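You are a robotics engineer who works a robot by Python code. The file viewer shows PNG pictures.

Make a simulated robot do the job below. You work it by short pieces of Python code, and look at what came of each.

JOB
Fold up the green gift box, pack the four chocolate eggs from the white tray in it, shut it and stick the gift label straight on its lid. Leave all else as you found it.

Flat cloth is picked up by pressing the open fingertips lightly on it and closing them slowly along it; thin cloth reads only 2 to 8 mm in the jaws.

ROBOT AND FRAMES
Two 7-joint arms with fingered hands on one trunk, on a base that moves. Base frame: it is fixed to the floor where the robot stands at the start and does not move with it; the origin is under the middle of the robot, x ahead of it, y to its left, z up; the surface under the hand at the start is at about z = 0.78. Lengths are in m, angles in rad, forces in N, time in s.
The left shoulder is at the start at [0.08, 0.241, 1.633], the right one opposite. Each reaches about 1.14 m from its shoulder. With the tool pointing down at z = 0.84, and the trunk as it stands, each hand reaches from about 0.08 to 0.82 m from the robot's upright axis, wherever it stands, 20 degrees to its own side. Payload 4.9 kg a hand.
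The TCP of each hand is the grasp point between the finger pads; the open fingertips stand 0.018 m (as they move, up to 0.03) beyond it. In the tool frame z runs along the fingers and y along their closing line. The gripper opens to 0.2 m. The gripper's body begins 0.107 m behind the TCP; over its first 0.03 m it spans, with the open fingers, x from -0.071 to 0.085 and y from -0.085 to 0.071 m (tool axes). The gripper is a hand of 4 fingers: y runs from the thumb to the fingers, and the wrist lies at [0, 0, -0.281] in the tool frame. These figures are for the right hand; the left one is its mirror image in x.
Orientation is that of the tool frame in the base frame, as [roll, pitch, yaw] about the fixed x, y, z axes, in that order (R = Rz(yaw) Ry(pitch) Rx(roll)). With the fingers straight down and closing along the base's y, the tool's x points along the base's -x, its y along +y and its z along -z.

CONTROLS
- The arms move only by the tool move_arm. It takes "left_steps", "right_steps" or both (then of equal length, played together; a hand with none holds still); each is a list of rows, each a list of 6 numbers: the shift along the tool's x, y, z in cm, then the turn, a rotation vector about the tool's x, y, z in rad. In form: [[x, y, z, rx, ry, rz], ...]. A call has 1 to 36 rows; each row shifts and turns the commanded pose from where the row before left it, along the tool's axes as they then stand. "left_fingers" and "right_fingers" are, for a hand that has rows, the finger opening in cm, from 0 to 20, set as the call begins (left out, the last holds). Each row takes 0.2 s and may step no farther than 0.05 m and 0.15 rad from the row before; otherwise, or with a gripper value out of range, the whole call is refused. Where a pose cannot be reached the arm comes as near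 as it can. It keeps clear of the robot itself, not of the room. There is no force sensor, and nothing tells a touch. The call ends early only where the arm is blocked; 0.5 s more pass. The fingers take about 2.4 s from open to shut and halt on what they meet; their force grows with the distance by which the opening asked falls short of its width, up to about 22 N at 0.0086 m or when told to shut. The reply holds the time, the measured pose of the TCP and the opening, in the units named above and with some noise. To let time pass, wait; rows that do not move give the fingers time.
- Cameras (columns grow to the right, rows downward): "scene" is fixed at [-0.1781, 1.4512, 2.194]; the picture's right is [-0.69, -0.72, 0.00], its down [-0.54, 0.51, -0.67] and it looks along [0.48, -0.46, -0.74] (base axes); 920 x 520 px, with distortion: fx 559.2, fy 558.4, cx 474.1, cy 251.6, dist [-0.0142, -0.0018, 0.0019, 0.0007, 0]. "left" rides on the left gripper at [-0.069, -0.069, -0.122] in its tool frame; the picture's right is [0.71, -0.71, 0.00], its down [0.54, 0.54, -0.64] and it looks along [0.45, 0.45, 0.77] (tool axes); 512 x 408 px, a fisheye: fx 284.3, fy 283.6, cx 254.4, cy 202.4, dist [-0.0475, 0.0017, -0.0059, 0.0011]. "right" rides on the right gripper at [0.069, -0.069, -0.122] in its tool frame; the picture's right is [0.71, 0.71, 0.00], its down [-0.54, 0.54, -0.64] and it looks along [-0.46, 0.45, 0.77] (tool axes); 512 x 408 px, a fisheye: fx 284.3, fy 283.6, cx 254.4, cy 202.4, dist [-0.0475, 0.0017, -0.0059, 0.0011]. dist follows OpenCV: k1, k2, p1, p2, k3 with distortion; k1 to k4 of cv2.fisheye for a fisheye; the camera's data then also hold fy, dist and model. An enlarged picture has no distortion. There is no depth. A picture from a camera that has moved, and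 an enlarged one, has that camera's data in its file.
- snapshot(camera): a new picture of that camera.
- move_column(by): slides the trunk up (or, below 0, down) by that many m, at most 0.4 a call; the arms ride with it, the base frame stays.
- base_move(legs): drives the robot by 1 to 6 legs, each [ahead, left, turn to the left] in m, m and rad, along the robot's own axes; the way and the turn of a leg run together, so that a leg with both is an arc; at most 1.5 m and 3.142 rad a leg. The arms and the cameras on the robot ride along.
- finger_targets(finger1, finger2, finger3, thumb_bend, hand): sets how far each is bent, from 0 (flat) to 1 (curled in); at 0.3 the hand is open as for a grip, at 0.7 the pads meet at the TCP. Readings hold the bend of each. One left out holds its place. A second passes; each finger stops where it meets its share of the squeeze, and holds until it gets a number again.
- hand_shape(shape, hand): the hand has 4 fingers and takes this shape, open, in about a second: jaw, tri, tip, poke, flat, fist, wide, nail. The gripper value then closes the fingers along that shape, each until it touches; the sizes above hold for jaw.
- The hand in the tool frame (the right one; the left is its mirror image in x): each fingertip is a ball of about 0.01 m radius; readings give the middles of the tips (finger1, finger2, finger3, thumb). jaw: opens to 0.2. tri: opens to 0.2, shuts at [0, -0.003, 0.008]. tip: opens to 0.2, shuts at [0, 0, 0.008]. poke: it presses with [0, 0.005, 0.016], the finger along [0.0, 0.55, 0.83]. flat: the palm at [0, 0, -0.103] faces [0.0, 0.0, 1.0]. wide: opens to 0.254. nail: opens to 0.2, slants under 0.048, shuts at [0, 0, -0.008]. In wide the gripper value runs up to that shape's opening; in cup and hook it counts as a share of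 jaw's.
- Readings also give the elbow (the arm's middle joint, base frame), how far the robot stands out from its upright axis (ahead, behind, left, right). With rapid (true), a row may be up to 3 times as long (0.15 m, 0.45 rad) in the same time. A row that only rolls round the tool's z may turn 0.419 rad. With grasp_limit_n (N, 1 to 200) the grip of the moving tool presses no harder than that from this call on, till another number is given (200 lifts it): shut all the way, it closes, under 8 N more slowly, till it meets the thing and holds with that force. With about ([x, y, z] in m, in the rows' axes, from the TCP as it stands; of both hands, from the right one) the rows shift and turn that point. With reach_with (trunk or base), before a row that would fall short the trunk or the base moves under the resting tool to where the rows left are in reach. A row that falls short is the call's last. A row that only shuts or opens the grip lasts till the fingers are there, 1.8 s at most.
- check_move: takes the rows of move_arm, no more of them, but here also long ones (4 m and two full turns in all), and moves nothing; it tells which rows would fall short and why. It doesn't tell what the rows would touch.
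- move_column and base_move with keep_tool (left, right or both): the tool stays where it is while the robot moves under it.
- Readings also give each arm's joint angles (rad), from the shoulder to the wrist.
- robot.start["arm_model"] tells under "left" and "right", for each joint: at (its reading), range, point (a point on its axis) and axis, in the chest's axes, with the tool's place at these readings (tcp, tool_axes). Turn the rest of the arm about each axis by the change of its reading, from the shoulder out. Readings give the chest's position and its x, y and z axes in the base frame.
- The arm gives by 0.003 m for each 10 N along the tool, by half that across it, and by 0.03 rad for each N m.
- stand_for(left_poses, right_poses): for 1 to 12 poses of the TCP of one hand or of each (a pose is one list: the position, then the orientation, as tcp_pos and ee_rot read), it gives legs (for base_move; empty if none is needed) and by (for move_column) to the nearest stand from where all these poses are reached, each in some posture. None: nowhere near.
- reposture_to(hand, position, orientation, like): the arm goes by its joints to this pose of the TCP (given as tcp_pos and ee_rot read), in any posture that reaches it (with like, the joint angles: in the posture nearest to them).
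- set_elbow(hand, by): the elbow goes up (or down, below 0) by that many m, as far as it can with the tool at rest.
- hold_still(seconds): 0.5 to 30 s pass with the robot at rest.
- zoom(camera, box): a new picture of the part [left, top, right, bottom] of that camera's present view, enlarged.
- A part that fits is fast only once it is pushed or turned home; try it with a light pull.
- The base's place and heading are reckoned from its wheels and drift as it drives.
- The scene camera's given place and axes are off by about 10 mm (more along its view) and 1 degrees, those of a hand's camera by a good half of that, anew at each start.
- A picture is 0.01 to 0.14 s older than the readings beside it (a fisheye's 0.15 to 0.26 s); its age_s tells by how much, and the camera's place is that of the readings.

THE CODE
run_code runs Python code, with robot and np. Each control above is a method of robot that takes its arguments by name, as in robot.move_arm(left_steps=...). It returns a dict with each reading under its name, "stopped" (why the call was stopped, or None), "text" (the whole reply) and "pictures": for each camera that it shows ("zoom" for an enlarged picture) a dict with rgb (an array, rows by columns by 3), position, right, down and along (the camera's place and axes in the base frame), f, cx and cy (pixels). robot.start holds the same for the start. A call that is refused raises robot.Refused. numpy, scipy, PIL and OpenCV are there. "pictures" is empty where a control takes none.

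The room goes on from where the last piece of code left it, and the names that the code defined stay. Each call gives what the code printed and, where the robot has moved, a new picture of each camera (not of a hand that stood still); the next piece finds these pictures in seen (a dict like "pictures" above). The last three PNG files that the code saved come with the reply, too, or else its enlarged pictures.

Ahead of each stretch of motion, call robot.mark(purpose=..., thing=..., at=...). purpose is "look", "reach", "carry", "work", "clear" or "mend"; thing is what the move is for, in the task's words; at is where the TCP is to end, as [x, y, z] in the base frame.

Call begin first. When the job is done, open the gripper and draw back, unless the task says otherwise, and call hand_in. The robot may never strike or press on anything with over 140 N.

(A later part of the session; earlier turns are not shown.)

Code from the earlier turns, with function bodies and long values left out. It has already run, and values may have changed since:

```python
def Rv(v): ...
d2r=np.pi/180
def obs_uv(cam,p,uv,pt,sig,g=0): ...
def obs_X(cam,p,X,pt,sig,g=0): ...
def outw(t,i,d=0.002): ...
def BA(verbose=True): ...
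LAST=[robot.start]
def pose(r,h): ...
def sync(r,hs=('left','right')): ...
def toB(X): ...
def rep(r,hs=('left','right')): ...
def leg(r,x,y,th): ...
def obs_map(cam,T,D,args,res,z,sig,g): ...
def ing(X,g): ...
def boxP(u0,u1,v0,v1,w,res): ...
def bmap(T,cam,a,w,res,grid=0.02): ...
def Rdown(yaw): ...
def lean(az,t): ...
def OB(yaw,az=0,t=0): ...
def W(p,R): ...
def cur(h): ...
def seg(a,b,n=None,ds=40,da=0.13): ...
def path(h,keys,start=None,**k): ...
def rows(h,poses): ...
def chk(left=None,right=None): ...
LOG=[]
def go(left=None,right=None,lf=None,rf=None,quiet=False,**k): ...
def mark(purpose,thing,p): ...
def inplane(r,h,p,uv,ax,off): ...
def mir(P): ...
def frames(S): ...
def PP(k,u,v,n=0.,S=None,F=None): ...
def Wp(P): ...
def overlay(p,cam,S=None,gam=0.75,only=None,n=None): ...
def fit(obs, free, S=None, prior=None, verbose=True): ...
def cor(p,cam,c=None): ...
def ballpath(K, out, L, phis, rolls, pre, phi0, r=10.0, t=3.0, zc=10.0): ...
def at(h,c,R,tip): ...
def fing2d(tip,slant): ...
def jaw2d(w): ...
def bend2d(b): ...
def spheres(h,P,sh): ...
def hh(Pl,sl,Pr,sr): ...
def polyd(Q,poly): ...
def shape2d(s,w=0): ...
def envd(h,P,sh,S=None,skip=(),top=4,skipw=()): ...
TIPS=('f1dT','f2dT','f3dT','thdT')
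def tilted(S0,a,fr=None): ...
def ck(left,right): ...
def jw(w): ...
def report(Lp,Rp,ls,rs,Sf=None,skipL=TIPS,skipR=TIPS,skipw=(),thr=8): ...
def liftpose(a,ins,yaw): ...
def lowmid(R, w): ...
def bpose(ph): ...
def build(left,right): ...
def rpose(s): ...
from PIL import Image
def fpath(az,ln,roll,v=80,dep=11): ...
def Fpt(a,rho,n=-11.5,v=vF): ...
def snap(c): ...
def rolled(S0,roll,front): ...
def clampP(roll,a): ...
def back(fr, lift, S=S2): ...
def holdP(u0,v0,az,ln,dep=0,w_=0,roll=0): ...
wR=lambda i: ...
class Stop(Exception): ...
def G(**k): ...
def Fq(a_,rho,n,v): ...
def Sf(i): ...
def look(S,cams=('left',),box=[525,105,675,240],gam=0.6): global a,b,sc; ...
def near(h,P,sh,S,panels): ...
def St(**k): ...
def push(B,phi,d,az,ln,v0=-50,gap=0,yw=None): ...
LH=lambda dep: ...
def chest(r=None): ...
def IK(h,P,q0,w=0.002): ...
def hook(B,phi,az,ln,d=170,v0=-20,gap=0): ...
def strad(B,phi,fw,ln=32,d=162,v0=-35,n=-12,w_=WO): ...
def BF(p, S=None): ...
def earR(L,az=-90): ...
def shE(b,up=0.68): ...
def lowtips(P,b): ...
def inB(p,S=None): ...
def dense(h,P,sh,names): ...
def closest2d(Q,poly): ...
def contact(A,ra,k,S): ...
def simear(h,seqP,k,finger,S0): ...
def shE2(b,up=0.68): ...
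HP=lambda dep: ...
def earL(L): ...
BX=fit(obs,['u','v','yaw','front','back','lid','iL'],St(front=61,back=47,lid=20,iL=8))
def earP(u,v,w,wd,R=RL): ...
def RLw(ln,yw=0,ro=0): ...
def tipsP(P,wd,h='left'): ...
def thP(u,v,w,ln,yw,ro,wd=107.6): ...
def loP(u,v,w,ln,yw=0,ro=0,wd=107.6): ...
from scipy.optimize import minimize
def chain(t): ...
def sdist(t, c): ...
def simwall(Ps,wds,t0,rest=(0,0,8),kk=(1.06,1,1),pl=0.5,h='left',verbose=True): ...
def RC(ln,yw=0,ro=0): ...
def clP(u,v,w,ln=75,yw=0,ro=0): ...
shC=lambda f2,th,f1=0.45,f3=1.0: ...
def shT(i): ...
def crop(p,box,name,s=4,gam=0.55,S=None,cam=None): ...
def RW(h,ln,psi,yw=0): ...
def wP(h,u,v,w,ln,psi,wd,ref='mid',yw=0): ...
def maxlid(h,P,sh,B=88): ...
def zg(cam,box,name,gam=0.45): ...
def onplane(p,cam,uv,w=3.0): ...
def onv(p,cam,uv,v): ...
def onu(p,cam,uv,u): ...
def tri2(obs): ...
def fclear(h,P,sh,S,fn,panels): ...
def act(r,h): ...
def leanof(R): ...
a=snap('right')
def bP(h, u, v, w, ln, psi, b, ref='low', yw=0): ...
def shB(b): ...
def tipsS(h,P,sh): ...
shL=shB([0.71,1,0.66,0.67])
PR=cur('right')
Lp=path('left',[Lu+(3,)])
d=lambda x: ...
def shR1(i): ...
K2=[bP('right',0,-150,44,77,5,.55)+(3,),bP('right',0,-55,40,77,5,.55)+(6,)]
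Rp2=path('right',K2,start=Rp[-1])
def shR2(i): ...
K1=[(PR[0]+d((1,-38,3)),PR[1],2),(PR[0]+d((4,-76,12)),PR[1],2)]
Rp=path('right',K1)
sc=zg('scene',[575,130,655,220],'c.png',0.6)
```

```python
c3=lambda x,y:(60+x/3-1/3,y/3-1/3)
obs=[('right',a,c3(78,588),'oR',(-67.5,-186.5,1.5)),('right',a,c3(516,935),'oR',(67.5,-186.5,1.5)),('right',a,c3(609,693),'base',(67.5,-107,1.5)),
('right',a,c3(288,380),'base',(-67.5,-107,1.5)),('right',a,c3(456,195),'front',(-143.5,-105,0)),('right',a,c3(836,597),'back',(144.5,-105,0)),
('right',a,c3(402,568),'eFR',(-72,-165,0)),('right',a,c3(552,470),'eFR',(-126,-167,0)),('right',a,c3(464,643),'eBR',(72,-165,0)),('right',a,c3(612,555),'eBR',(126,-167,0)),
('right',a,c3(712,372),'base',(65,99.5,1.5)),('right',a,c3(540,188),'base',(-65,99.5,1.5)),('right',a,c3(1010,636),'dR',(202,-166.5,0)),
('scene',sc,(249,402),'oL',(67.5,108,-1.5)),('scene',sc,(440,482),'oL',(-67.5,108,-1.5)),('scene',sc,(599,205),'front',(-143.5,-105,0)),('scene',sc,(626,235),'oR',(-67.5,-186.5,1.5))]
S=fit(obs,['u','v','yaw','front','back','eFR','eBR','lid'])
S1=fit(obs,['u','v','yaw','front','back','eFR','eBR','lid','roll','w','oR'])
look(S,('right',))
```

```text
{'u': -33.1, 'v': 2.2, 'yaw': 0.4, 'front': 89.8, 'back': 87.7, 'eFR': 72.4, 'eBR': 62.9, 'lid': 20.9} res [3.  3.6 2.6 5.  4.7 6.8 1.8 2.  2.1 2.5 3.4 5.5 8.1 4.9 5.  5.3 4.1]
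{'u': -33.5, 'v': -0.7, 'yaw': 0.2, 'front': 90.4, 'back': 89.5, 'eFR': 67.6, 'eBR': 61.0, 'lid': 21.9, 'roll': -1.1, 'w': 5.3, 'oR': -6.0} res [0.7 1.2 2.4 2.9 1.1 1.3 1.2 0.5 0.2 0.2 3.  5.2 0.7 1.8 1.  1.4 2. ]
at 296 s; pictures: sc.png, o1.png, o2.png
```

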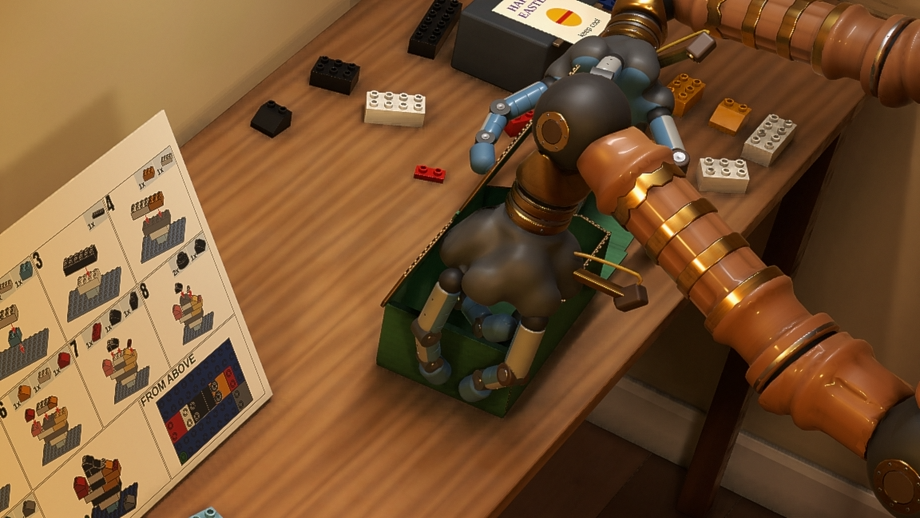

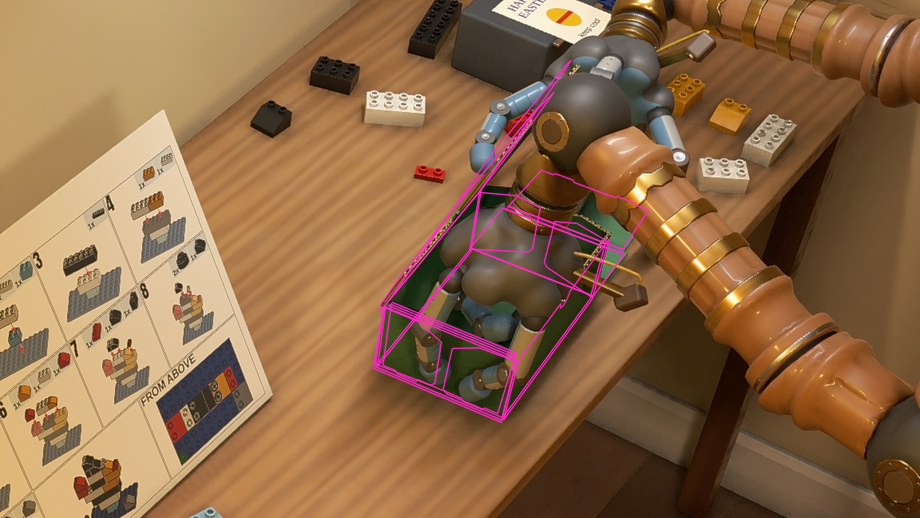

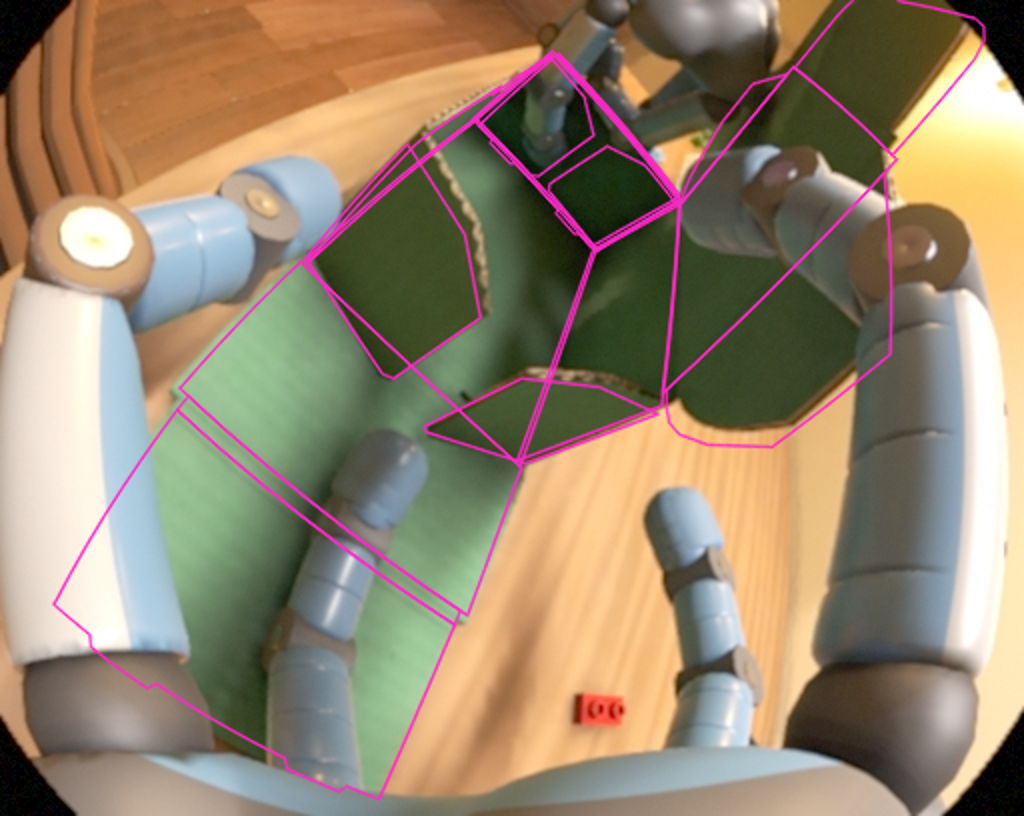

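```python
S=fit(obs,['u','v','yaw','front','back','eFR','eBR','lid','oR'],St(roll=-1.8,w=3.4))
BX.update({k:float(S[k]) for k in S})
r=LAST[0]; PL=act(r,'left'); qR=r['right_joint angles']
for ln,psi,u0,w0 in ((77,5,0,44),(82,5,0,42),(85,5,0,42),(82,8,1,42),(85,8,1,42),(85,10,2,42),(88,8,1,44)):
    for v in (-70,-60,-52):
        P=bP('right',u0,v,w0,ln,psi,.55); sh=shB([.55,1,.55,.55]); e={}
        for k,fn in (('eFR','th'),('eBR','f3')):
            best=None
            for ang in range(178,90,-2):
                c=fclear('right',P,sh,St(**{k:ang}),fn,[k])[0]
                if c<0: break
                best=ang
            e[k]=best
        print(ln,psi,u0,w0,v,list(e.values()),envd('right',P,sh,BX,(),4,('eFR','eBR')),IK('right',P,qR)[:2] if v==-60 else '')
```

```text
{'u': -33.3, 'v': -1.0, 'yaw': 0.2, 'front': 90.3, 'back': 89.3, 'eFR': 67.7, 'eBR': 61.0, 'lid': 21.9, 'oR': -6.4} res [0.5 0.9 2.4 3.1 0.9 1.5 1.  0.5 0.1 0.5 5.1 5.7 0.1 2.6 3.  0.8 1.9]
77 5 0 44 -70 [150, 150] [(2.9, 'f2p', 'dR'), (7.7, 'f3m', 'back'), (8.2, 'thm', 'front'), (11.2, 'thm', 'base')] 
77 5 0 44 -60 [158, 158] [(-2.0, 'f2p', 'dR'), (6.7, 'f3m', 'back'), (7.0, 'thm', 'front'), (11.5, 'thm', 'base')] (array([ 0.91,  0.  , -0.72,  1.4 ,  1.32, -1.69, -1.07]), np.float64(0.0))
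77 5 0 44 -52 [162, 164] [(-3.0, 'f2p', 'dR'), (6.0, 'f3m', 'back'), (6.0, 'thm', 'front'), (11.7, 'thm', 'base')] 
82 5 0 42 -70 [150, 150] [(6.9, 'thm', 'base'), (7.1, 'thm', 'oR'), (7.3, 'f3m', 'back'), (8.5, 'f2p', 'dR')] 
82 5 0 42 -60 [158, 160] [(5.4, 'f2p', 'dR'), (6.3, 'f3m', 'back'), (7.1, 'thm', 'base'), (7.1, 'thp', 'oR')] (array([ 0.9 ,  0.04, -0.73,  1.3 ,  1.42, -1.69, -1.13]), np.float64(0.0))
82 5 0 42 -52 [162, 164] [(1.3, 'f2p', 'dR'), (5.4, 'f3m', 'back'), (6.4, 'thm', 'front'), (6.4, 'thp', 'oR')] 
85 5 0 42 -70 [150, 150] [(4.5, 'thp', 'oR'), (5.1, 'thm', 'base'), (7.1, 'f3m', 'back'), (8.6, 'thm', 'front')] 
85 5 0 42 -60 [158, 160] [(3.7, 'thp', 'oR'), (4.8, 'thm', 'base'), (6.0, 'f3m', 'back'), (7.6, 'thm', 'front')] (array([ 0.88,  0.06, -0.73,  1.24,  1.49, -1.69, -1.17]), np.float64(0.0))
85 5 0 42 -52 [164, 166] [(3.1, 'thp', 'oR'), (4.2, 'thp', 'base'), (5.0, 'f3m', 'back'), (6.2, 'f2p', 'dR')] 
82 8 1 42 -70 [148, 152] [(4.6, 'thm', 'base'), (4.8, 'thm', 'oR'), (6.1, 'f3m', 'back'), (10.2, 'thm', 'front')] 
82 8 1 42 -60 [154, 162] [(4.6, 'thp', 'oR'), (4.7, 'thm', 'base'), (5.1, 'f3m', 'back'), (7.6, 'f2p', 'dR')] (array([ 0.9 ,  0.03, -0.73,  1.31,  1.42, -1.69, -1.19]), np.float64(0.0))
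82 8 1 42 -52 [160, 166] [(4.0, 'thp', 'oR'), (4.1, 'f2p', 'dR'), (4.2, 'f3m', 'back'), (4.8, 'thm', 'base')] 
85 8 1 42 -70 [148, 152] [(2.1, 'thp', 'oR'), (2.8, 'thm', 'base'), (5.8, 'f3m', 'back'), (9.9, 'thp', 'table')] 
85 8 1 42 -60 [154, 164] [(1.3, 'thp', 'oR'), (2.4, 'thm', 'base'), (4.7, 'f3m', 'back'), (9.5, 'thm', 'front')] (array([ 0.89,  0.06, -0.73,  1.24,  1.48, -1.69, -1.22]), np.float64(0.0))
85 8 1 42 -52 [160, 168] [(0.6, 'thp', 'oR'), (2.0, 'thp', 'base'), (3.7, 'f3m', 'back'), (7.6, 'f2p', 'dR')] 
85 10 2 42 -70 [146, 156] [(0.5, 'thp', 'oR'), (1.3, 'thm', 'base'), (4.7, 'f3m', 'back'), (8.3, 'thp', 'table')] 
85 10 2 42 -60 [154, 166] [(-0.3, 'thp', 'oR'), (0.9, 'thm', 'base'), (3.6, 'f3m', 'back'), (8.3, 'thp', 'table')] (array([ 0.89,  0.05, -0.73,  1.25,  1.48, -1.69, -1.25]), np.float64(0.0))
85 10 2 42 -52 [158, 170] [(-1.0, 'thp', 'oR'), (0.5, 'thm', 'base'), (2.6, 'f3m', 'back'), (8.3, 'thp', 'table')] 
88 8 1 44 -70 [148, 154] [(0.8, 'thp', 'oR'), (3.1, 'thm', 'base'), (5.6, 'f3m', 'back'), (8.3, 'palm', 'iR')] 
88 8 1 44 -60 [154, 164] [(-0.0, 'thp', 'oR'), (2.1, 'thm', 'base'), (4.4, 'f3m', 'back'), (7.5, 'palm', 'iR')] (array([ 0.86,  0.08, -0.72,  1.19,  1.55, -1.7 , -1.25]), np.float64(0.0))
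88 8 1 44 -52 [160, 168] [(-0.7, 'thp', 'oR'), (0.5, 'thp', 'base'), (3.3, 'f3m', 'back'), (6.9, 'palm', 'iR')]
at 296 s; pictures: none, as the robot has not moved
```

```python
K2=[bP('right',0,-152,46,81,6,.55)+(3,),bP('right',0,-100,44,82,6,.55)+(3,),bP('right',0,-56,43,82,6,.55)+(4,)]
Rp2=path('right',K2)
report(None,Rp2,shL,shR2,skipR=(),thr=5,skipw=('eFR','eBR'))
for t in (0.3,0.7,1.0):
    print(envd('right',cur('right'),shB([min(.55,.45+t*.165),.40+t*.165,.55,min(.55,.46+t*.165)]),BX,(),2))
print(ck(None,Rp2))
mark('work','right ears of the gift box: crease them in',Rp2[-1][0])
r=robot.finger_targets(finger1=0.55,finger2=1.0,thumb_bend=0.55,hand='right'); print(r['right_bend'])
r=G(right=Rp2+[Rp2[-1]]*5)
look(BX,('left','right'))
```

```text
2 [('R', 3.4, 'palm', 'BRICK')]
3 [('R', 1.9, 'palm', 'BRICK')]
8 [('R', 4.7, 'f2p', 'dR')]
9 [('R', 3.7, 'f2p', 'dR')]
rows 10
[(8.6, 'f3m', 'oR'), (8.6, 'f3m', 'sR')]
[(8.6, 'f3m', 'oR'), (8.6, 'f3m', 'sR')]
[(8.6, 'f3m', 'oR'), (8.6, 'f3m', 'sR')]
every row is in reach
[0.55, 0.71, 0.55, 0.55]
t 301.7 stopped None base [0.1674, -0.1552, 0.238] chest z 1.4747
  right tcpB [-35.4 -68.4  74.5] err [ 1.1 -1.7 -1.2] [-3.  1.  0.] w 0.0504 fingers [0.55, 1.0, 0.55, 0.56]
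    tipsB [[-71.9, -55.4, 102.6], [-52.3, -128.0, 61.9], [0.4, -65.4, 43.9], [-64.2, -65.2, 39.1]] q [0.859, 0.024, -0.688, 1.325, 1.412, -1.688, -1.14]
at 302 s; pictures: scene, right, o1.png, o3.png, o2.png
```

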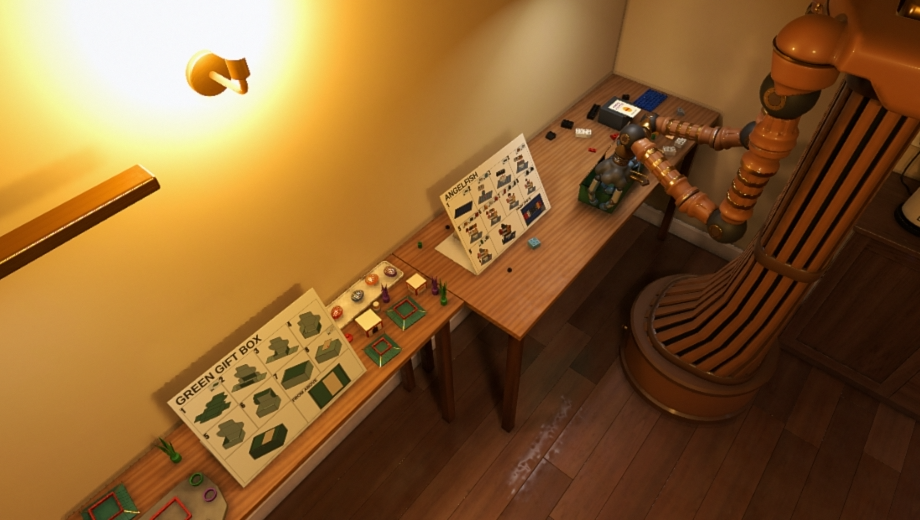

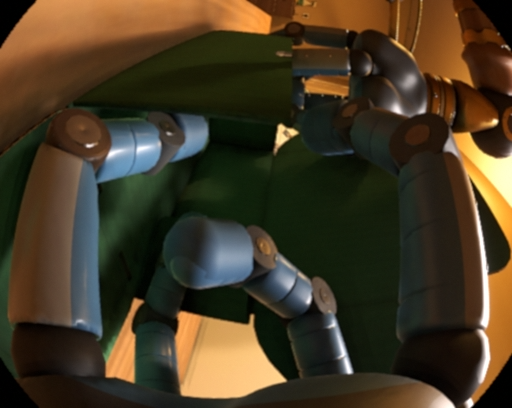

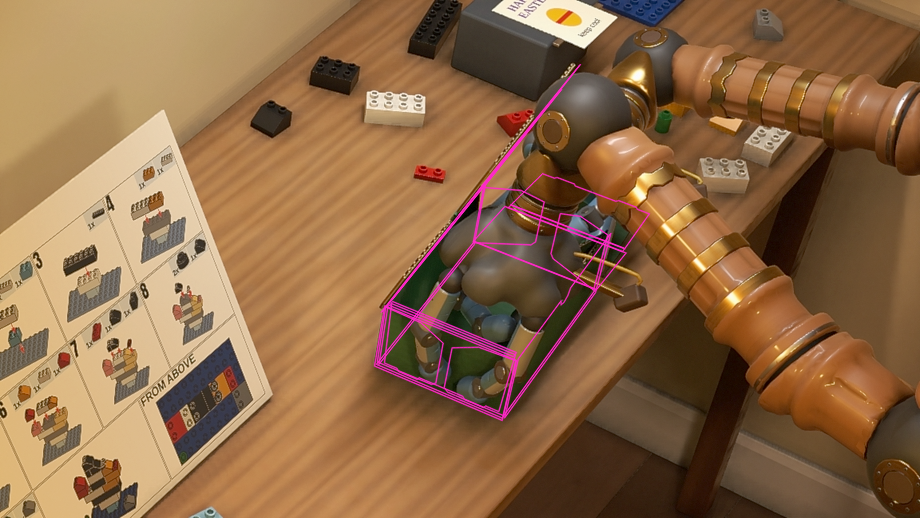

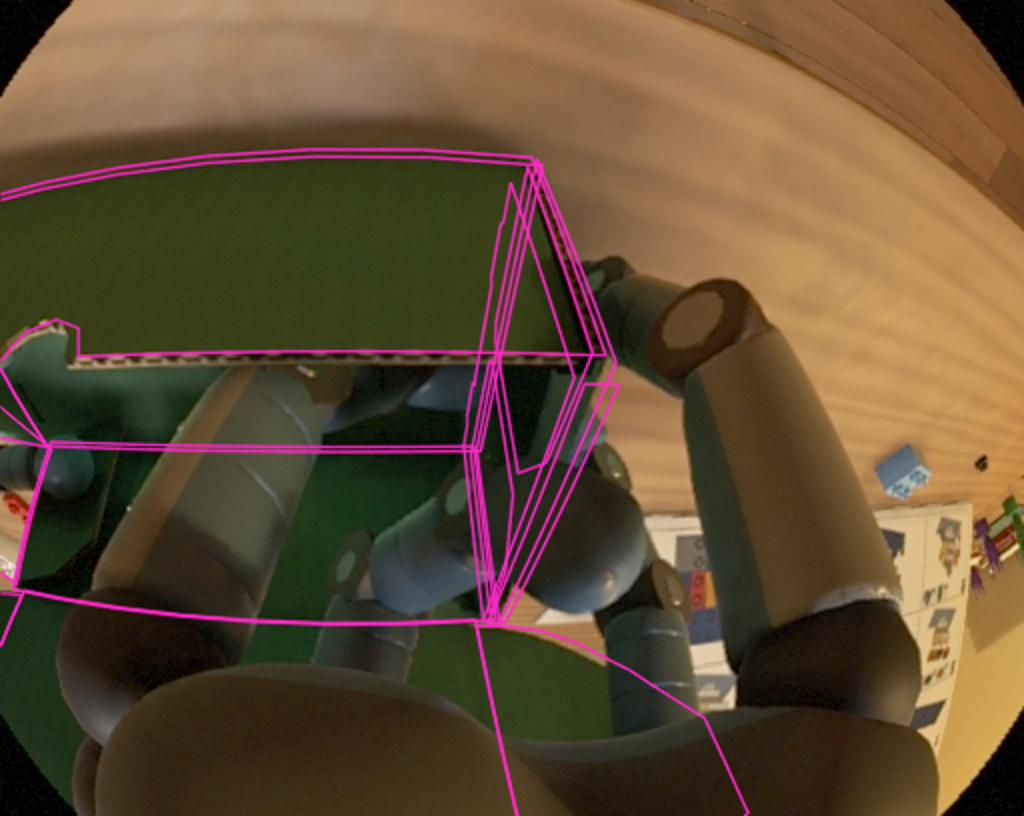

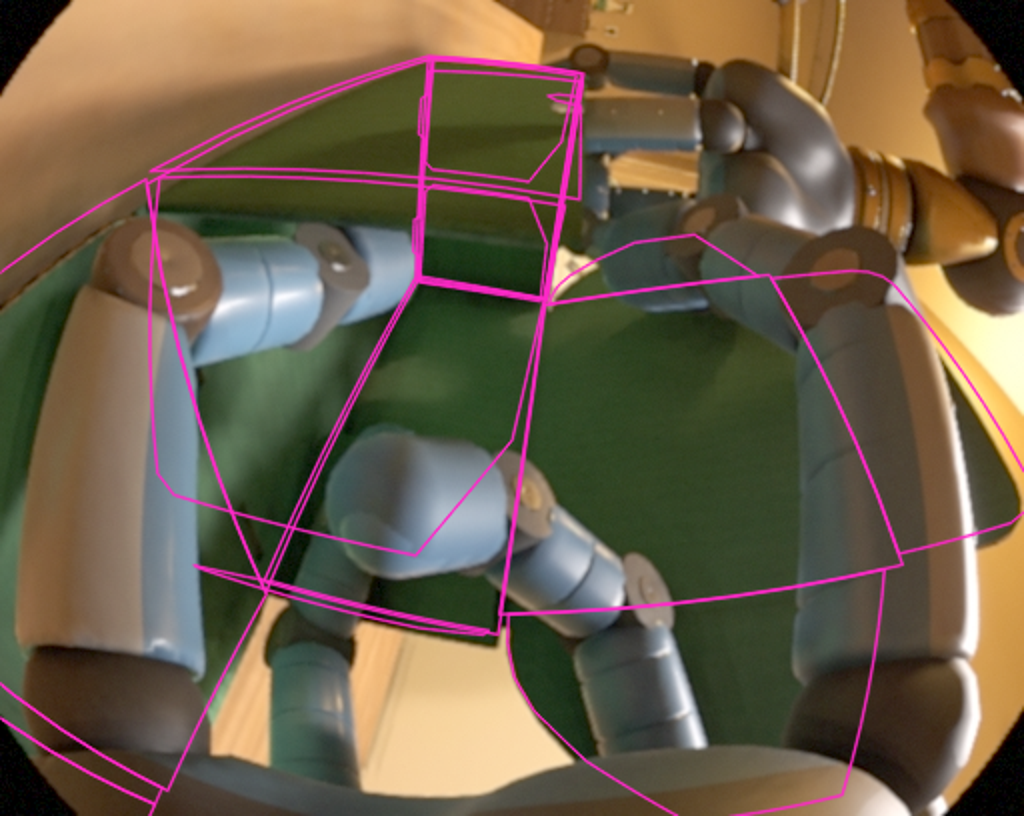

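```python
r=LAST[0]; print(r['right_fingertips'],r['right_bend'])
D={}
for x in LOG:
    for h in ('left','right'):
        if x.get(h+'_shape')=='fingers':
            for bb,t in zip(x[h+'_bend'][:3],x[h+'_fingertips'][:3]):
                D.setdefault(bb,[]).append((np.hypot(t[0],t[1])*1000,t[2]*1000))
print({k:np.median(v,0).round(0).tolist() for k,v in sorted(D.items())})
K=[bP('right',0,-100,45,82,6,.55)+(2,),bP('right',0,-165,58,78,6,.55)+(3,)]
Rp=path('right',K)
report(None,Rp,shL,shB([.55,1,.55,.55]),skipR=(),thr=6,skipw=('eFR','eBR')); print(ck(None,Rp))
```

```text
[[0.0471, 0.0, 0.0084], [-0.0006, -0.0265, -0.0574], [-0.0466, -0.0007, 0.0077], [0.0006, -0.0451, 0.0078]] [0.55, 1.0, 0.55, 0.56]
{0.0: [147.0, -13.0], 0.17: [129.0, -2.0], 0.18: [128.0, -1.0], 0.3: [111.0, 8.0], 0.36: [95.0, 5.0], 0.37: [93.0, 8.0], 0.39: [87.0, 7.0], 0.4: [85.0, 6.0], 0.41: [84.0, 7.0], 0.42: [80.0, 3.0], 0.45: [72.0, 9.0], 0.47: [65.0, 13.0], 0.48: [60.0, 17.0], 0.49: [64.0, -5.0], 0.5: [59.0, 11.0], 0.55: [47.0, 8.0], 0.57: [43.0, 8.0], 0.6: [34.0, 8.0], 0.61: [32.0, 10.0], 0.62: [29.0, 8.0], 0.63: [27.0, 8.0], 0.64: [20.0, 12.0], 0.65: [20.0, 9.0], 0.66: [20.0, 8.0], 0.67: [18.0, 8.0], 0.68: [15.0, 9.0], 0.69: [11.0, 9.0], 0.71: [11.0, 4.0], 0.72: [10.0, 3.0], 0.75: [35.0, -38.0], 0.97: [27.0, -50.0], 0.98: [27.0, -53.0], 1.0: [26.0, -57.0]}
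rows 5
every row is in reach
at 302 s; pictures: scene
```

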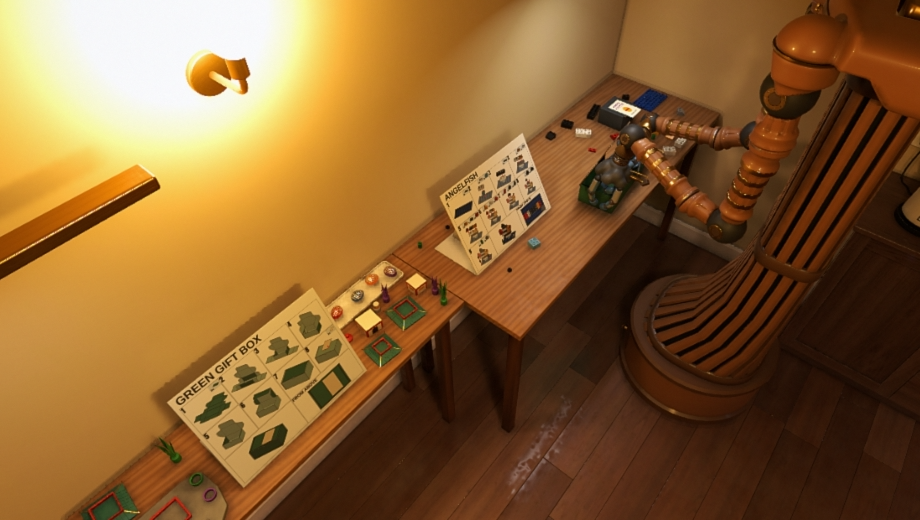

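```python
_b2=bend2d
def bend2d(b):
    if 0.3<=b<=0.7: return jaw2d(200-500*(b-0.3))
    return _b2(b)
K=[bP('right',0,-105,45,82,6,.55)+(2,),bP('right',0,-172,58,78,6,.55)+(3,)]
Rp=path('right',K)
report(None,Rp,shL,shB([.55,1,.55,.55]),skipR=(),thr=6,skipw=('eFR','eBR'))
mark('reach','right side wall of the gift box',bP('right',0,-290,55,75,6,.55)[0])
r=G(right=Rp)
look(BX,('right',))
Image.fromarray((255*(a['rgb']/255.)**0.5).astype(np.uint8)).crop((0,0,400,360)).resize((1200,1080),Image.LANCZOS).save('a.png')
```

```text
0 [('R', 1.5, 'thp', 'oR')]
1 [('R', 4.9, 'thp', 'oR')]
rows 5
t 303.2 stopped None base [0.1674, -0.1552, 0.238] chest z 1.4747
  right tcpB [ -35.5 -173.7   92.1] err [ 1.   0.2 -0.2] [ 7. -2. -7.] w 0.0522 fingers [0.55, 1.0, 0.55, 0.54]
    tipsB [[-71.8, -158.6, 119.3], [-53.2, -233.7, 83.0], [1.4, -172.8, 61.8], [-65.7, -172.3, 54.0]] q [0.944, 0.065, -0.576, 1.368, 1.344, -1.873, -1.121]
at 303 s; pictures: scene, right, o1.png, o2.png, a.png
```

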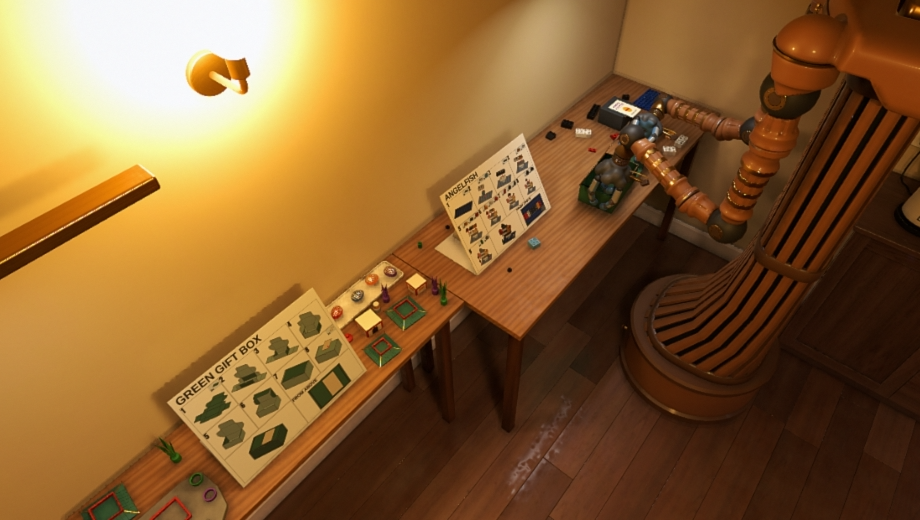

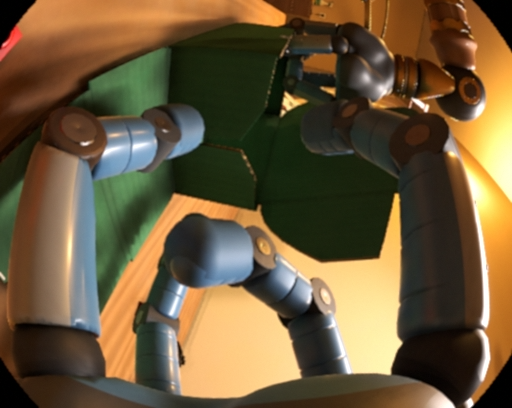

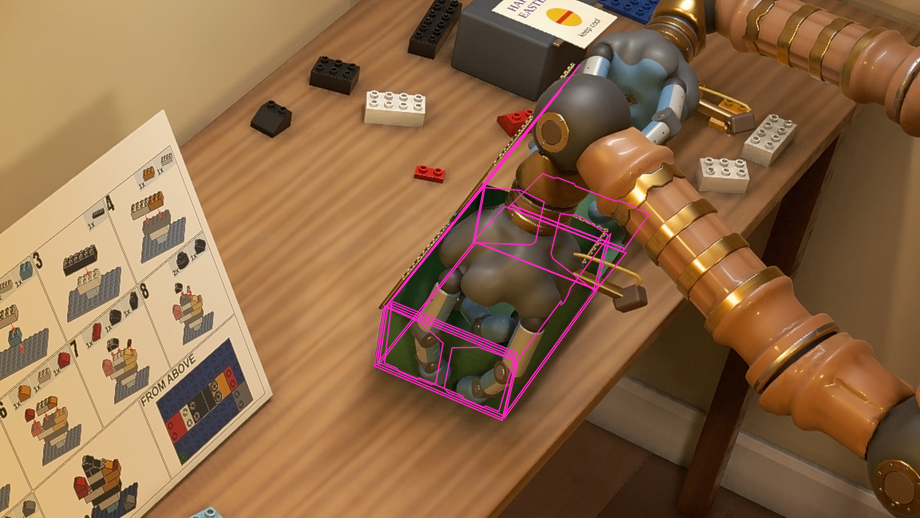

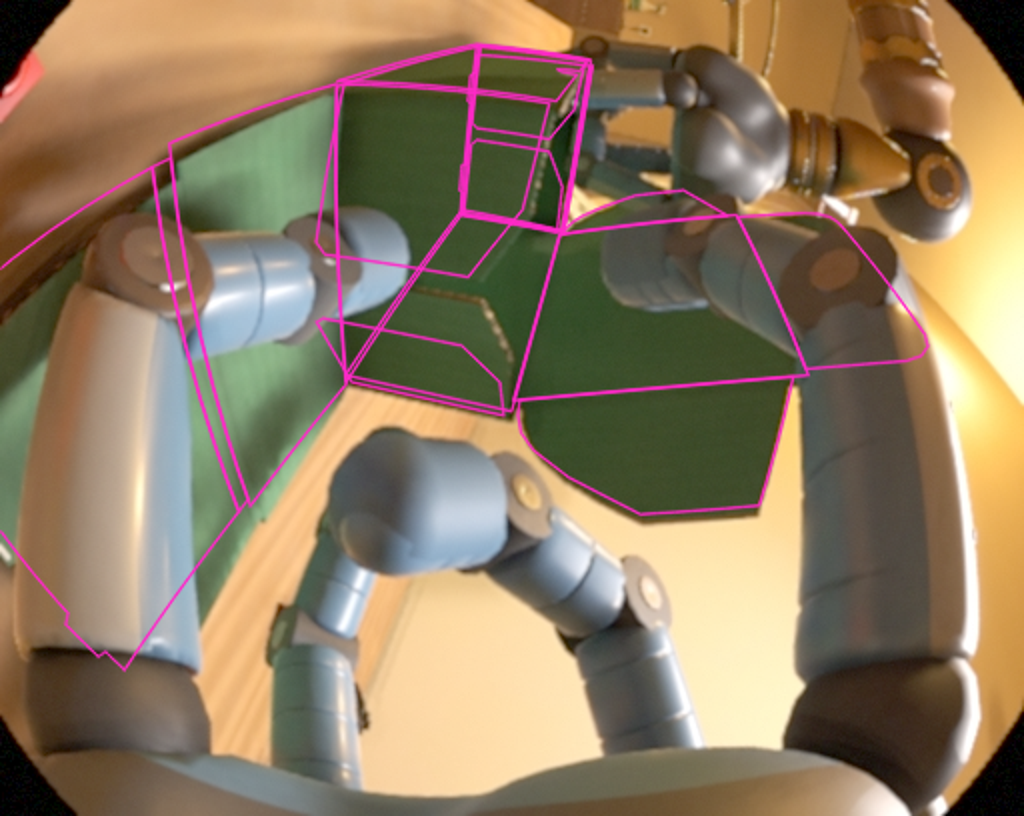

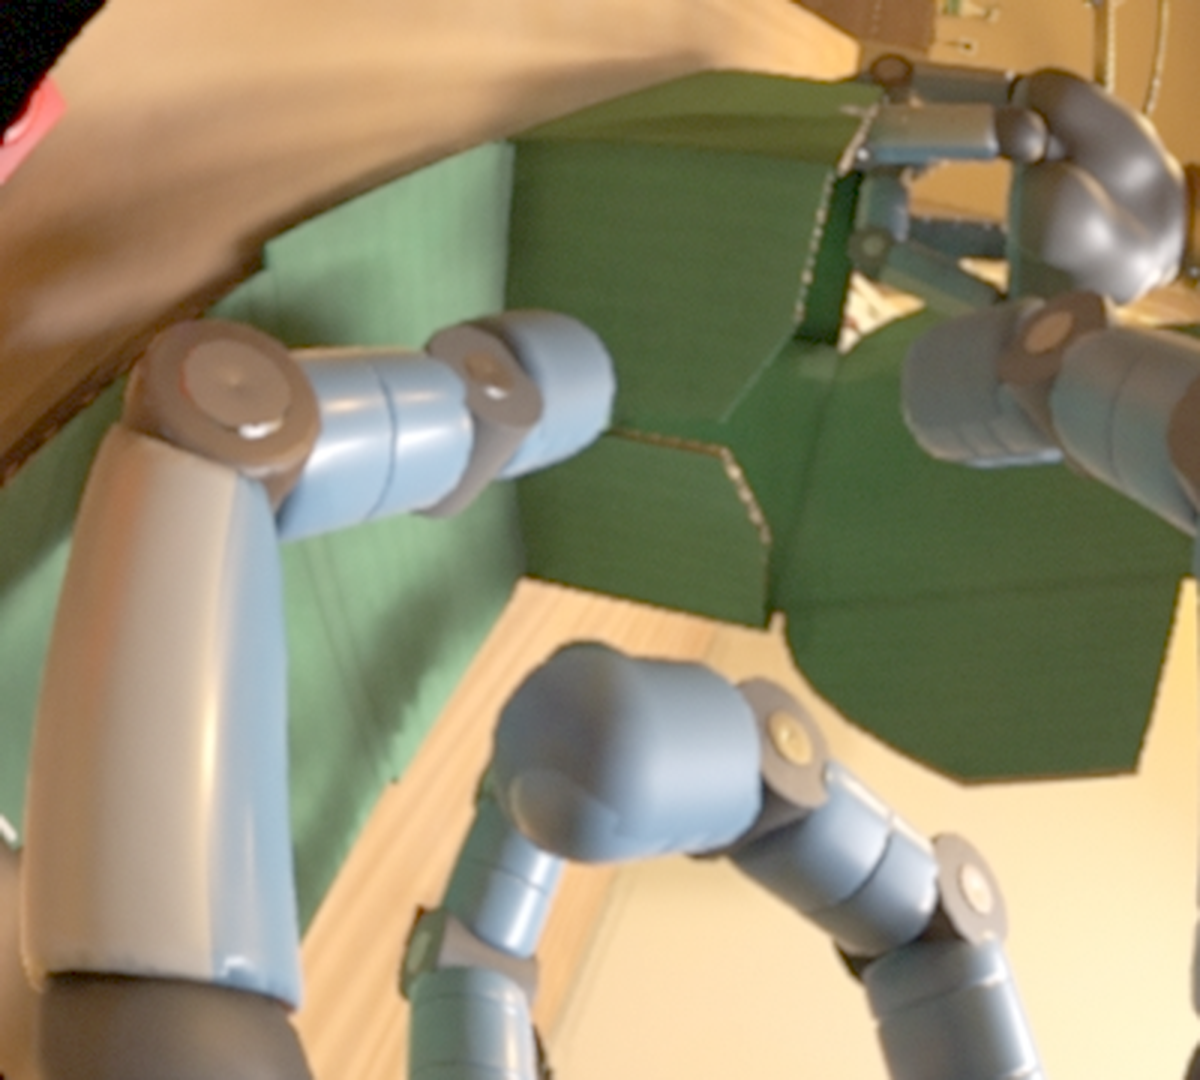

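```python
c3=lambda x,y:(x/3-1/3,y/3-1/3)
obs=[('right',a,c3(265,244),'oR',(-67.5,-186.5,1.5)),('right',a,c3(397,782),'oR',(67.5,-186.5,1.5)),('right',a,c3(524,577),'base',(67.5,-107,1.5)),
('right',a,c3(512,141),'base',(-67.5,-107,1.5)),('right',a,c3(838,170),'front',(-143.5,-105,0)),('right',a,c3(770,628),'back',(142,-105,0)),
('right',a,c3(722,422),'eFR',(-126,-167,0)),('right',a,c3(797,330),'eFR',(-139.5,-142,0)),('right',a,c3(727,452),'eBR',(126,-167,0)),('right',a,c3(767,538),'eBR',(139.5,-142,0)),
('right',a,c3(965,783),'dR',(202,-166.5,0)),('right',a,c3(1137,773),'dR',(243,-166.5,0)),('right',a,c3(708,71),'base',(-68,109,-1.5))]
S=fit(obs,['u','v','yaw','front','back','eFR','eBR','lid','oR','roll','w'])
S=fit(obs,['u','v','yaw','front','back','eFR','eBR','lid','oR'])
Image.fromarray(overlay(a,'right',S,gam=0.6)).resize((1024,816)).save('o2.png')
```

```text
{'u': -30.3, 'v': -1.8, 'yaw': 0.6, 'front': 89.6, 'back': 89.0, 'eFR': 76.4, 'eBR': 83.3, 'lid': 21.7, 'oR': -4.9, 'roll': -2.7, 'w': 3.6} res [1.1 1.4 2.5 0.3 0.4 2.1 0.1 0.7 0.3 0.6 0.7 0.5 0.9]
{'u': -29.8, 'v': -0.6, 'yaw': 0.7, 'front': 88.9, 'back': 88.9, 'eFR': 77.4, 'eBR': 84.5, 'lid': 22.8, 'oR': -3.2} res [1.3 2.2 1.8 1.4 1.4 3.9 1.1 2.  1.6 1.4 2.5 2.1 2. ]
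at 303 s; pictures: o2.png
```

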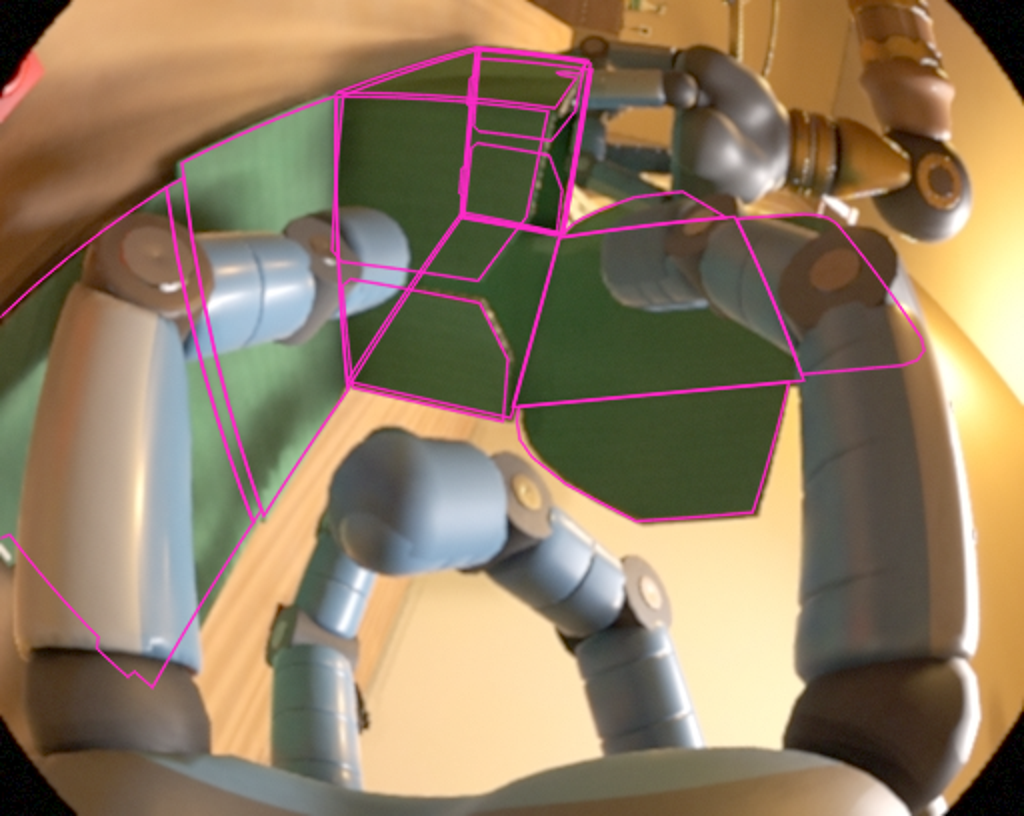

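```python
BX.update(u=-30.5,v=-1.2,yaw=0.6,front=89.5,back=89.2,eFR=77,eBR=84,lid=22,oR=-4.5,roll=-2.5,w=4.5)
FLAT=dict(roll=0,w=0)
def segd(P,C):
    out=[]
    for i in range(3):
        d_=P[i+1]-P[i]; L_=np.linalg.norm(d_); d_=d_/L_; s=np.clip((C-P[i])@d_,0,L_); out.append(np.linalg.norm(C-P[i]-s[:,None]*d_,axis=1))
    return np.array(out)
def simw2(Ps,shs,t0,rest=(0,0,0),kk=(1.06,1,1),pl=0.55,sub=5,h='right',verbose=True):
    t=np.array(t0,float); rest=np.array(rest,float); out=[]; sg=1 if h=='left' else -1; prev=None
    for n,(P,sh) in enumerate(zip(Ps,shs)):
        A,ra,na=spheres(h,P,sh); A=np.array([inB(x) for x in A]); A[:,1]*=sg
        if prev is None: prev=A
        for s in np.arange(1,sub+1)/sub:
            B_=prev+(A-prev)*s; du=np.maximum(np.abs(B_[:,0])-63,0); m=du<ra; C=B_[m,1:]; rr=np.sqrt(ra[m]**2-du[m]**2)+1.5; nm=np.array(na)[m]
            k=segd(chain(t),C).min(0)-rr<25; C=C[k]; rr=rr[k]; nm=nm[k]
            E=lambda x:(np.array(kk)*(x-rest)**2).sum()/100+0.3*max(x[0]-60,0)**2/100+30*max(x[0]-90,0)**2/100+(100*np.maximum(rr-segd(chain(x),C).min(0),0)**2).sum() if len(C) else (np.array(kk)*(x-rest)**2).sum()/100
            for it in range(3): t=minimize(E,t,method='L-BFGS-B',bounds=[(x-4,x+4) for x in t]).x
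            rest=np.maximum(rest,pl*t-3)
        prev=A; out.append(t.copy())
        if verbose:
            c=segd(chain(t),C).min(0)-rr if len(C) else np.array([]); T=tipsS(h,P,sh)
            S=St(oR=t[0],sR=t[1],iR=t[2],eFR=90,eBR=90,**FLAT)
            print(n,t.round(0),'dir',round(t.sum()),'lo',T[2:,1:].mean(0),'f1',T[0,1:],'touch',sorted({(str(x),round(float(y))) for x,y in zip(nm,c) if y<1.5}),[e for e in envd(h,P,sh,S,(),4,('oR','sR','iR')) if e[0]<6])
    return out
for b_ in (.55,.5):
    K=[bP('right',0,-241,48,76,14,b_),bP('right',0,-218,80,76,12,b_),bP('right',0,-185,106,78,9,b_),bP('right',0,-150,116,80,7,b_),bP('right',0,-128,108,82,7,b_),bP('right',0,-120,90,82,7,b_),bP('right',0,-121,70,80,7,b_),bP('right',0,-121,55,72,7,b_)]
    Ps=[K[0]]+path('right',[k+(2,) for k in K[1:]],start=K[0])
    o=simw2(Ps,[shB([b_,1,b_,b_])]*len(Ps),(27,0,0))
    print([IK('right',k,qR)[0][5] for k in K])
```

```text
0 [21.  8.  7.] dir 36 lo [-241.   48.] f1 [-225.  103.] touch [('f3dT', 0)] []
1 [27. 10.  8.] dir 46 lo [-229.   64.] f1 [-213.  120.] touch [('f3dT', 0)] []
2 [33. 13. 11.] dir 56 lo [-218.   80.] f1 [-202.  137.] touch [('f3dT', 0)] []
3 [40. 16. 13.] dir 69 lo [-201.5   93. ] f1 [-186.  151.] touch [('f3dT', 0)] []
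4 [46. 19. 16.] dir 81 lo [-185.  106.] f1 [-171.  166.] touch [('f3dT', 0)] []
5 [54. 21. 17.] dir 91 lo [-167.5  111. ] f1 [-155.  172.] touch [('f3dT', 0), ('thdT', 0)] []
6 [62. 22. 18.] dir 103 lo [-150.  116.] f1 [-138.  178.] touch [('thdT', 0)] [(0.2, 'f3d', 'dR')]
7 [69. 23. 18.] dir 110 lo [-139.  112.] f1 [-128.  174.] touch [('thdT', 0)] [(-1.5, 'f3d', 'dR')]
8 [78. 22. 16.] dir 115 lo [-128.  108.] f1 [-119.  170.] touch [('thdT', 0)] [(-2.2, 'f3m', 'dR')]
9 [84. 17. 10.] dir 111 lo [-124.   99.] f1 [-115.  161.] touch [('thdT', 0)] [(1.9, 'f3m', 'dR')]
10 [89. 12.  7.] dir 109 lo [-120.   90.] f1 [-111.  152.] touch [('thdT', 0)] [(3.9, 'f2p', 'dR')]
11 [90. 10.  7.] dir 106 lo [-120.   80.] f1 [-110.  142.] touch [('f3dT', 0), ('thdT', 0)] [(3.5, 'thdT', 'eFR')]
12 [89. 10.  7.] dir 106 lo [-121.   70.] f1 [-109.  132.] touch [('f3dT', 0), ('thdT', 0)] [(4.0, 'f3dT', 'eBR'), (4.0, 'thdT', 'eFR')]
13 [89. 14. 11.] dir 114 lo [-121.    62.5] f1 [-105.  123.] touch [('f1dT', 0), ('f3dT', 0), ('thdT', 0)] [(4.0, 'f3dT', 'eBR'), (4.0, 'thdT', 'eFR')]
14 [89. 22. 17.] dir 128 lo [-121.   55.] f1 [-100.  114.] touch [('f1dT', 0), ('f3dT', 0), ('thdT', 0)] [(4.0, 'f3dT', 'eBR'), (4.0, 'thdT', 'eFR')]
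[np.float64(-1.91), np.float64(-1.93), np.float64(-1.92), np.float64(-1.88), np.float64(-1.85), np.float64(-1.82), np.float64(-1.8), np.float64(-1.78)]
0 [21.  9.  7.] dir 37 lo [-241.   48.] f1 [-220.  118.] touch [('f3dT', 0)] []
1 [27. 11.  9.] dir 47 lo [-229.   64.] f1 [-209.  135.] touch [('f3dT', 0)] []
2 [33. 13. 11.] dir 57 lo [-218.   80.] f1 [-197.  152.] touch [('f3dT', 0)] []
3 [40. 16. 14.] dir 69 lo [-201.5   93. ] f1 [-182.  167.] touch [('f3dT', 0)] []
4 [46. 19. 17.] dir 82 lo [-185.  106.] f1 [-167.  181.] touch [('f3dT', 0)] []
5 [54. 21. 17.] dir 91 lo [-167.5  111. ] f1 [-151.  188.] touch [('f3dT', 0), ('thdT', 0)] [(1.9, 'f3dT', 'dR')]
6 [62. 22. 18.] dir 103 lo [-150.  116.] f1 [-135.  194.] touch [('thdT', 0)] [(-7.9, 'f3d', 'dR')]
7 [70. 22. 17.] dir 109 lo [-139.  112.] f1 [-126.  190.] touch [('thdT', 0)] [(-7.6, 'f3d', 'dR')]
8 [78. 21. 15.] dir 114 lo [-128.  108.] f1 [-116.  186.] touch [('thdT', 0)] [(-8.3, 'f3d', 'dR')]
9 [85. 16. 10.] dir 110 lo [-124.   99.] f1 [-112.  177.] touch [('thdT', 0)] [(-5.0, 'f3d', 'dR')]
10 [89. 11.  7.] dir 108 lo [-120.   90.] f1 [-108.  168.] touch [('thdT', 0)] [(-1.3, 'f3d', 'dR')]
11 [90.  9.  7.] dir 106 lo [-120.   80.] f1 [-107.  158.] touch [('f3dT', 1), ('thdT', 0)] [(3.5, 'thdT', 'eFR'), (4.8, 'f2p', 'dR')]
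12 [89.  9.  7.] dir 106 lo [-121.   70.] f1 [-106.  148.] touch [('f3dT', 0), ('thdT', 0)] [(4.0, 'f3dT', 'eBR'), (4.0, 'thdT', 'eFR')]
13 [89. 12. 10.] dir 111 lo [-121.    62.5] f1 [-100.  139.] touch [('f1dT', 0), ('f3dT', 0), ('thdT', 0)] [(4.0, 'f3dT', 'eBR'), (4.0, 'thdT', 'eFR')]
14 [89. 18. 15.] dir 121 lo [-121.   55.] f1 [-95. 130.] touch [('f1dT', 0), ('f3dT', 0), ('thdT', 0)] [(4.0, 'f3dT', 'eBR'), (4.0, 'thdT', 'eFR')]
[np.float64(-1.93), np.float64(-1.94), np.float64(-1.92), np.float64(-1.89), np.float64(-1.85), np.float64(-1.83), np.float64(-1.81), np.float64(-1.78)]
at 303 s; pictures: none, as the robot has not moved
```

```python
r=LAST[0]; qL=r['left_joint angles']; qR=r['right_joint angles']; PL=act(r,'left'); print(qL,PL[0],inB(PL[0]))
kn=PL[0]+PL[1]@np.array([0,-1.4,-38.8]); print('knuckle',inB(kn))
def rotabout(P,c,rv): R=Rv(np.array(rv)); return (c+R@(P[0]-c),R@P[1])
def lidat(h,P,sh):
    for l in np.arange(30,-100,-1.):
        if all(near(h,P,sh,St(lid=x),['lid','dL','dR','tuck'])[0]>-5 for x in (l,l-4,l-8,l-14,l-25)): return l
for dp in (0,10,20,25,30):
    P=rotabout(PL,kn,[0,dp*d2r,0]); P2=rotabout(P,BF((0,109.5,0)),[-12*d2r,0,0])
    print(dp,lidat('left',P,shL),IK('left',P,qL),IK('left',P2,qL)[:3],envd('left',P,shL,BX,TIPS,3,('lid','dL','tuck','oL','sL','iL','eFL','eBL')))
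for t in (0,1):
    print(robot.start['arm_model']['left'][t] if isinstance(robot.start['arm_model']['left'],list) else '')
print([j['range'] for j in robot.start['arm_model']['left']['joints']] if 'joints' in robot.start['arm_model']['left'] else robot.start['arm_model']['left'])
```

```text
[-0.361, -0.087, -0.019, 1.929, -0.178, -1.73, -0.295] [-48.37983623 100.91795371  40.3       ] [-16.80949871 102.2995883   40.3       ]
knuckle [-24.23926582  98.47465939  78.21528029]
0 21.0 (array([-0.36, -0.08, -0.02,  1.91, -0.18, -1.73, -0.29]), np.float64(0.0), np.float64(0.0), array([-474.,  216.,  247.])) (array([-0.29, -0.12,  0.05,  1.96,  0.05, -1.66, -0.38]), np.float64(0.0), np.float64(0.0)) [(-1.5, 'f1p', 'front'), (19.8, 'thdT', 'table'), (21.9, 'f1d', 'base')]
10 14.0 (array([-0.35,  0.01, -0.  ,  1.82, -0.12, -1.89, -0.33]), np.float64(0.0), np.float64(0.0), array([-437.,  204.,  249.])) (array([-0.27, -0.03,  0.07,  1.87,  0.09, -1.84, -0.42]), np.float64(0.0), np.float64(0.0)) [(-1.2, 'f1p', 'front'), (21.3, 'f3dT', 'table'), (22.9, 'f1d', 'base')]
20 5.0 (array([-1.29,  0.19,  1.1 ,  1.71, -0.28, -2.  , -0.54]), np.float64(0.2), np.float64(0.001), array([-416.,  133.,  260.])) (array([-0.27,  0.06,  0.08,  1.76,  0.12, -1.99, -0.45]), np.float64(0.0), np.float64(0.0)) [(1.4, 'f1p', 'front'), (19.9, 'f3dT', 'table'), (25.0, 'f1d', 'base')]
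25 -2.0 (array([-1.35,  0.36,  1.33,  1.65, -0.5 , -2.  , -0.73]), np.float64(0.1), np.float64(0.0), array([-404.,   67.,  281.])) (array([ 0.83,  0.23, -1.19,  1.7 ,  0.41, -2.  , -0.24]), np.float64(0.2), np.float64(0.0)) [(2.8, 'f1m', 'front'), (19.7, 'f3dT', 'table'), (25.1, 'f3d', 'base')]
30 -8.0 (array([-1.3 ,  0.47,  1.4 ,  1.58, -0.65, -2.  , -0.85]), np.float64(0.1), np.float64(0.0), array([-383.,   29.,  301.])) (array([ 0.82,  0.35, -1.29,  1.63,  0.59, -2.  , -0.14]), np.float64(0.1), np.float64(0.0)) [(2.3, 'f1m', 'front'), (20.0, 'f3dT', 'table'), (24.8, 'f3d', 'base')]


{'at': [-0.23265, 0.37176, 0.1138, 1.62839, -0.04538, -1.99456, 1.67866], 'range': [[-1.8675, 1.8675], [-1.15192, 2.16421], [-2.56563, 2.56563], [0.03491, 2.56563], [-2.86234, 2.86234], [-2.00713, 2.00713], [-3.00197, 3.00197]], 'point': [[0.0732, 0.243, 0.1105], [0.0737, 0.2429, 0.0002], [0.1216, 0.2315, -0.1246], [0.2717, 0.2007, -0.4008], [0.408, 0.184, -0.3832], [0.6616, 0.1566, -0.266], [0.662, 0.1565, -0.336]], 'axis': [[-0.0039, 0.0012, 1.0], [-0.2306, -0.973, 0.0003], [-0.357, 0.0849, 0.9302], [-0.1264, -0.9911, 0.0419], [-0.9034, 0.0976, -0.4175], [-0.1077, -0.9942, 0.0007], [-0.0068, 0.0014, 1.0]], 'slides': [False, False, False, False, False, False, False], 'tcp': [0.6635, 0.1562, -0.5467], 'tool_axes': [[-1.0, 0.0001, -0.0068], [0.0001, 1.0, -0.0014], [0.0068, -0.0014, -1.0]]}
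at 303 s; pictures: none, as the robot has not moved
```

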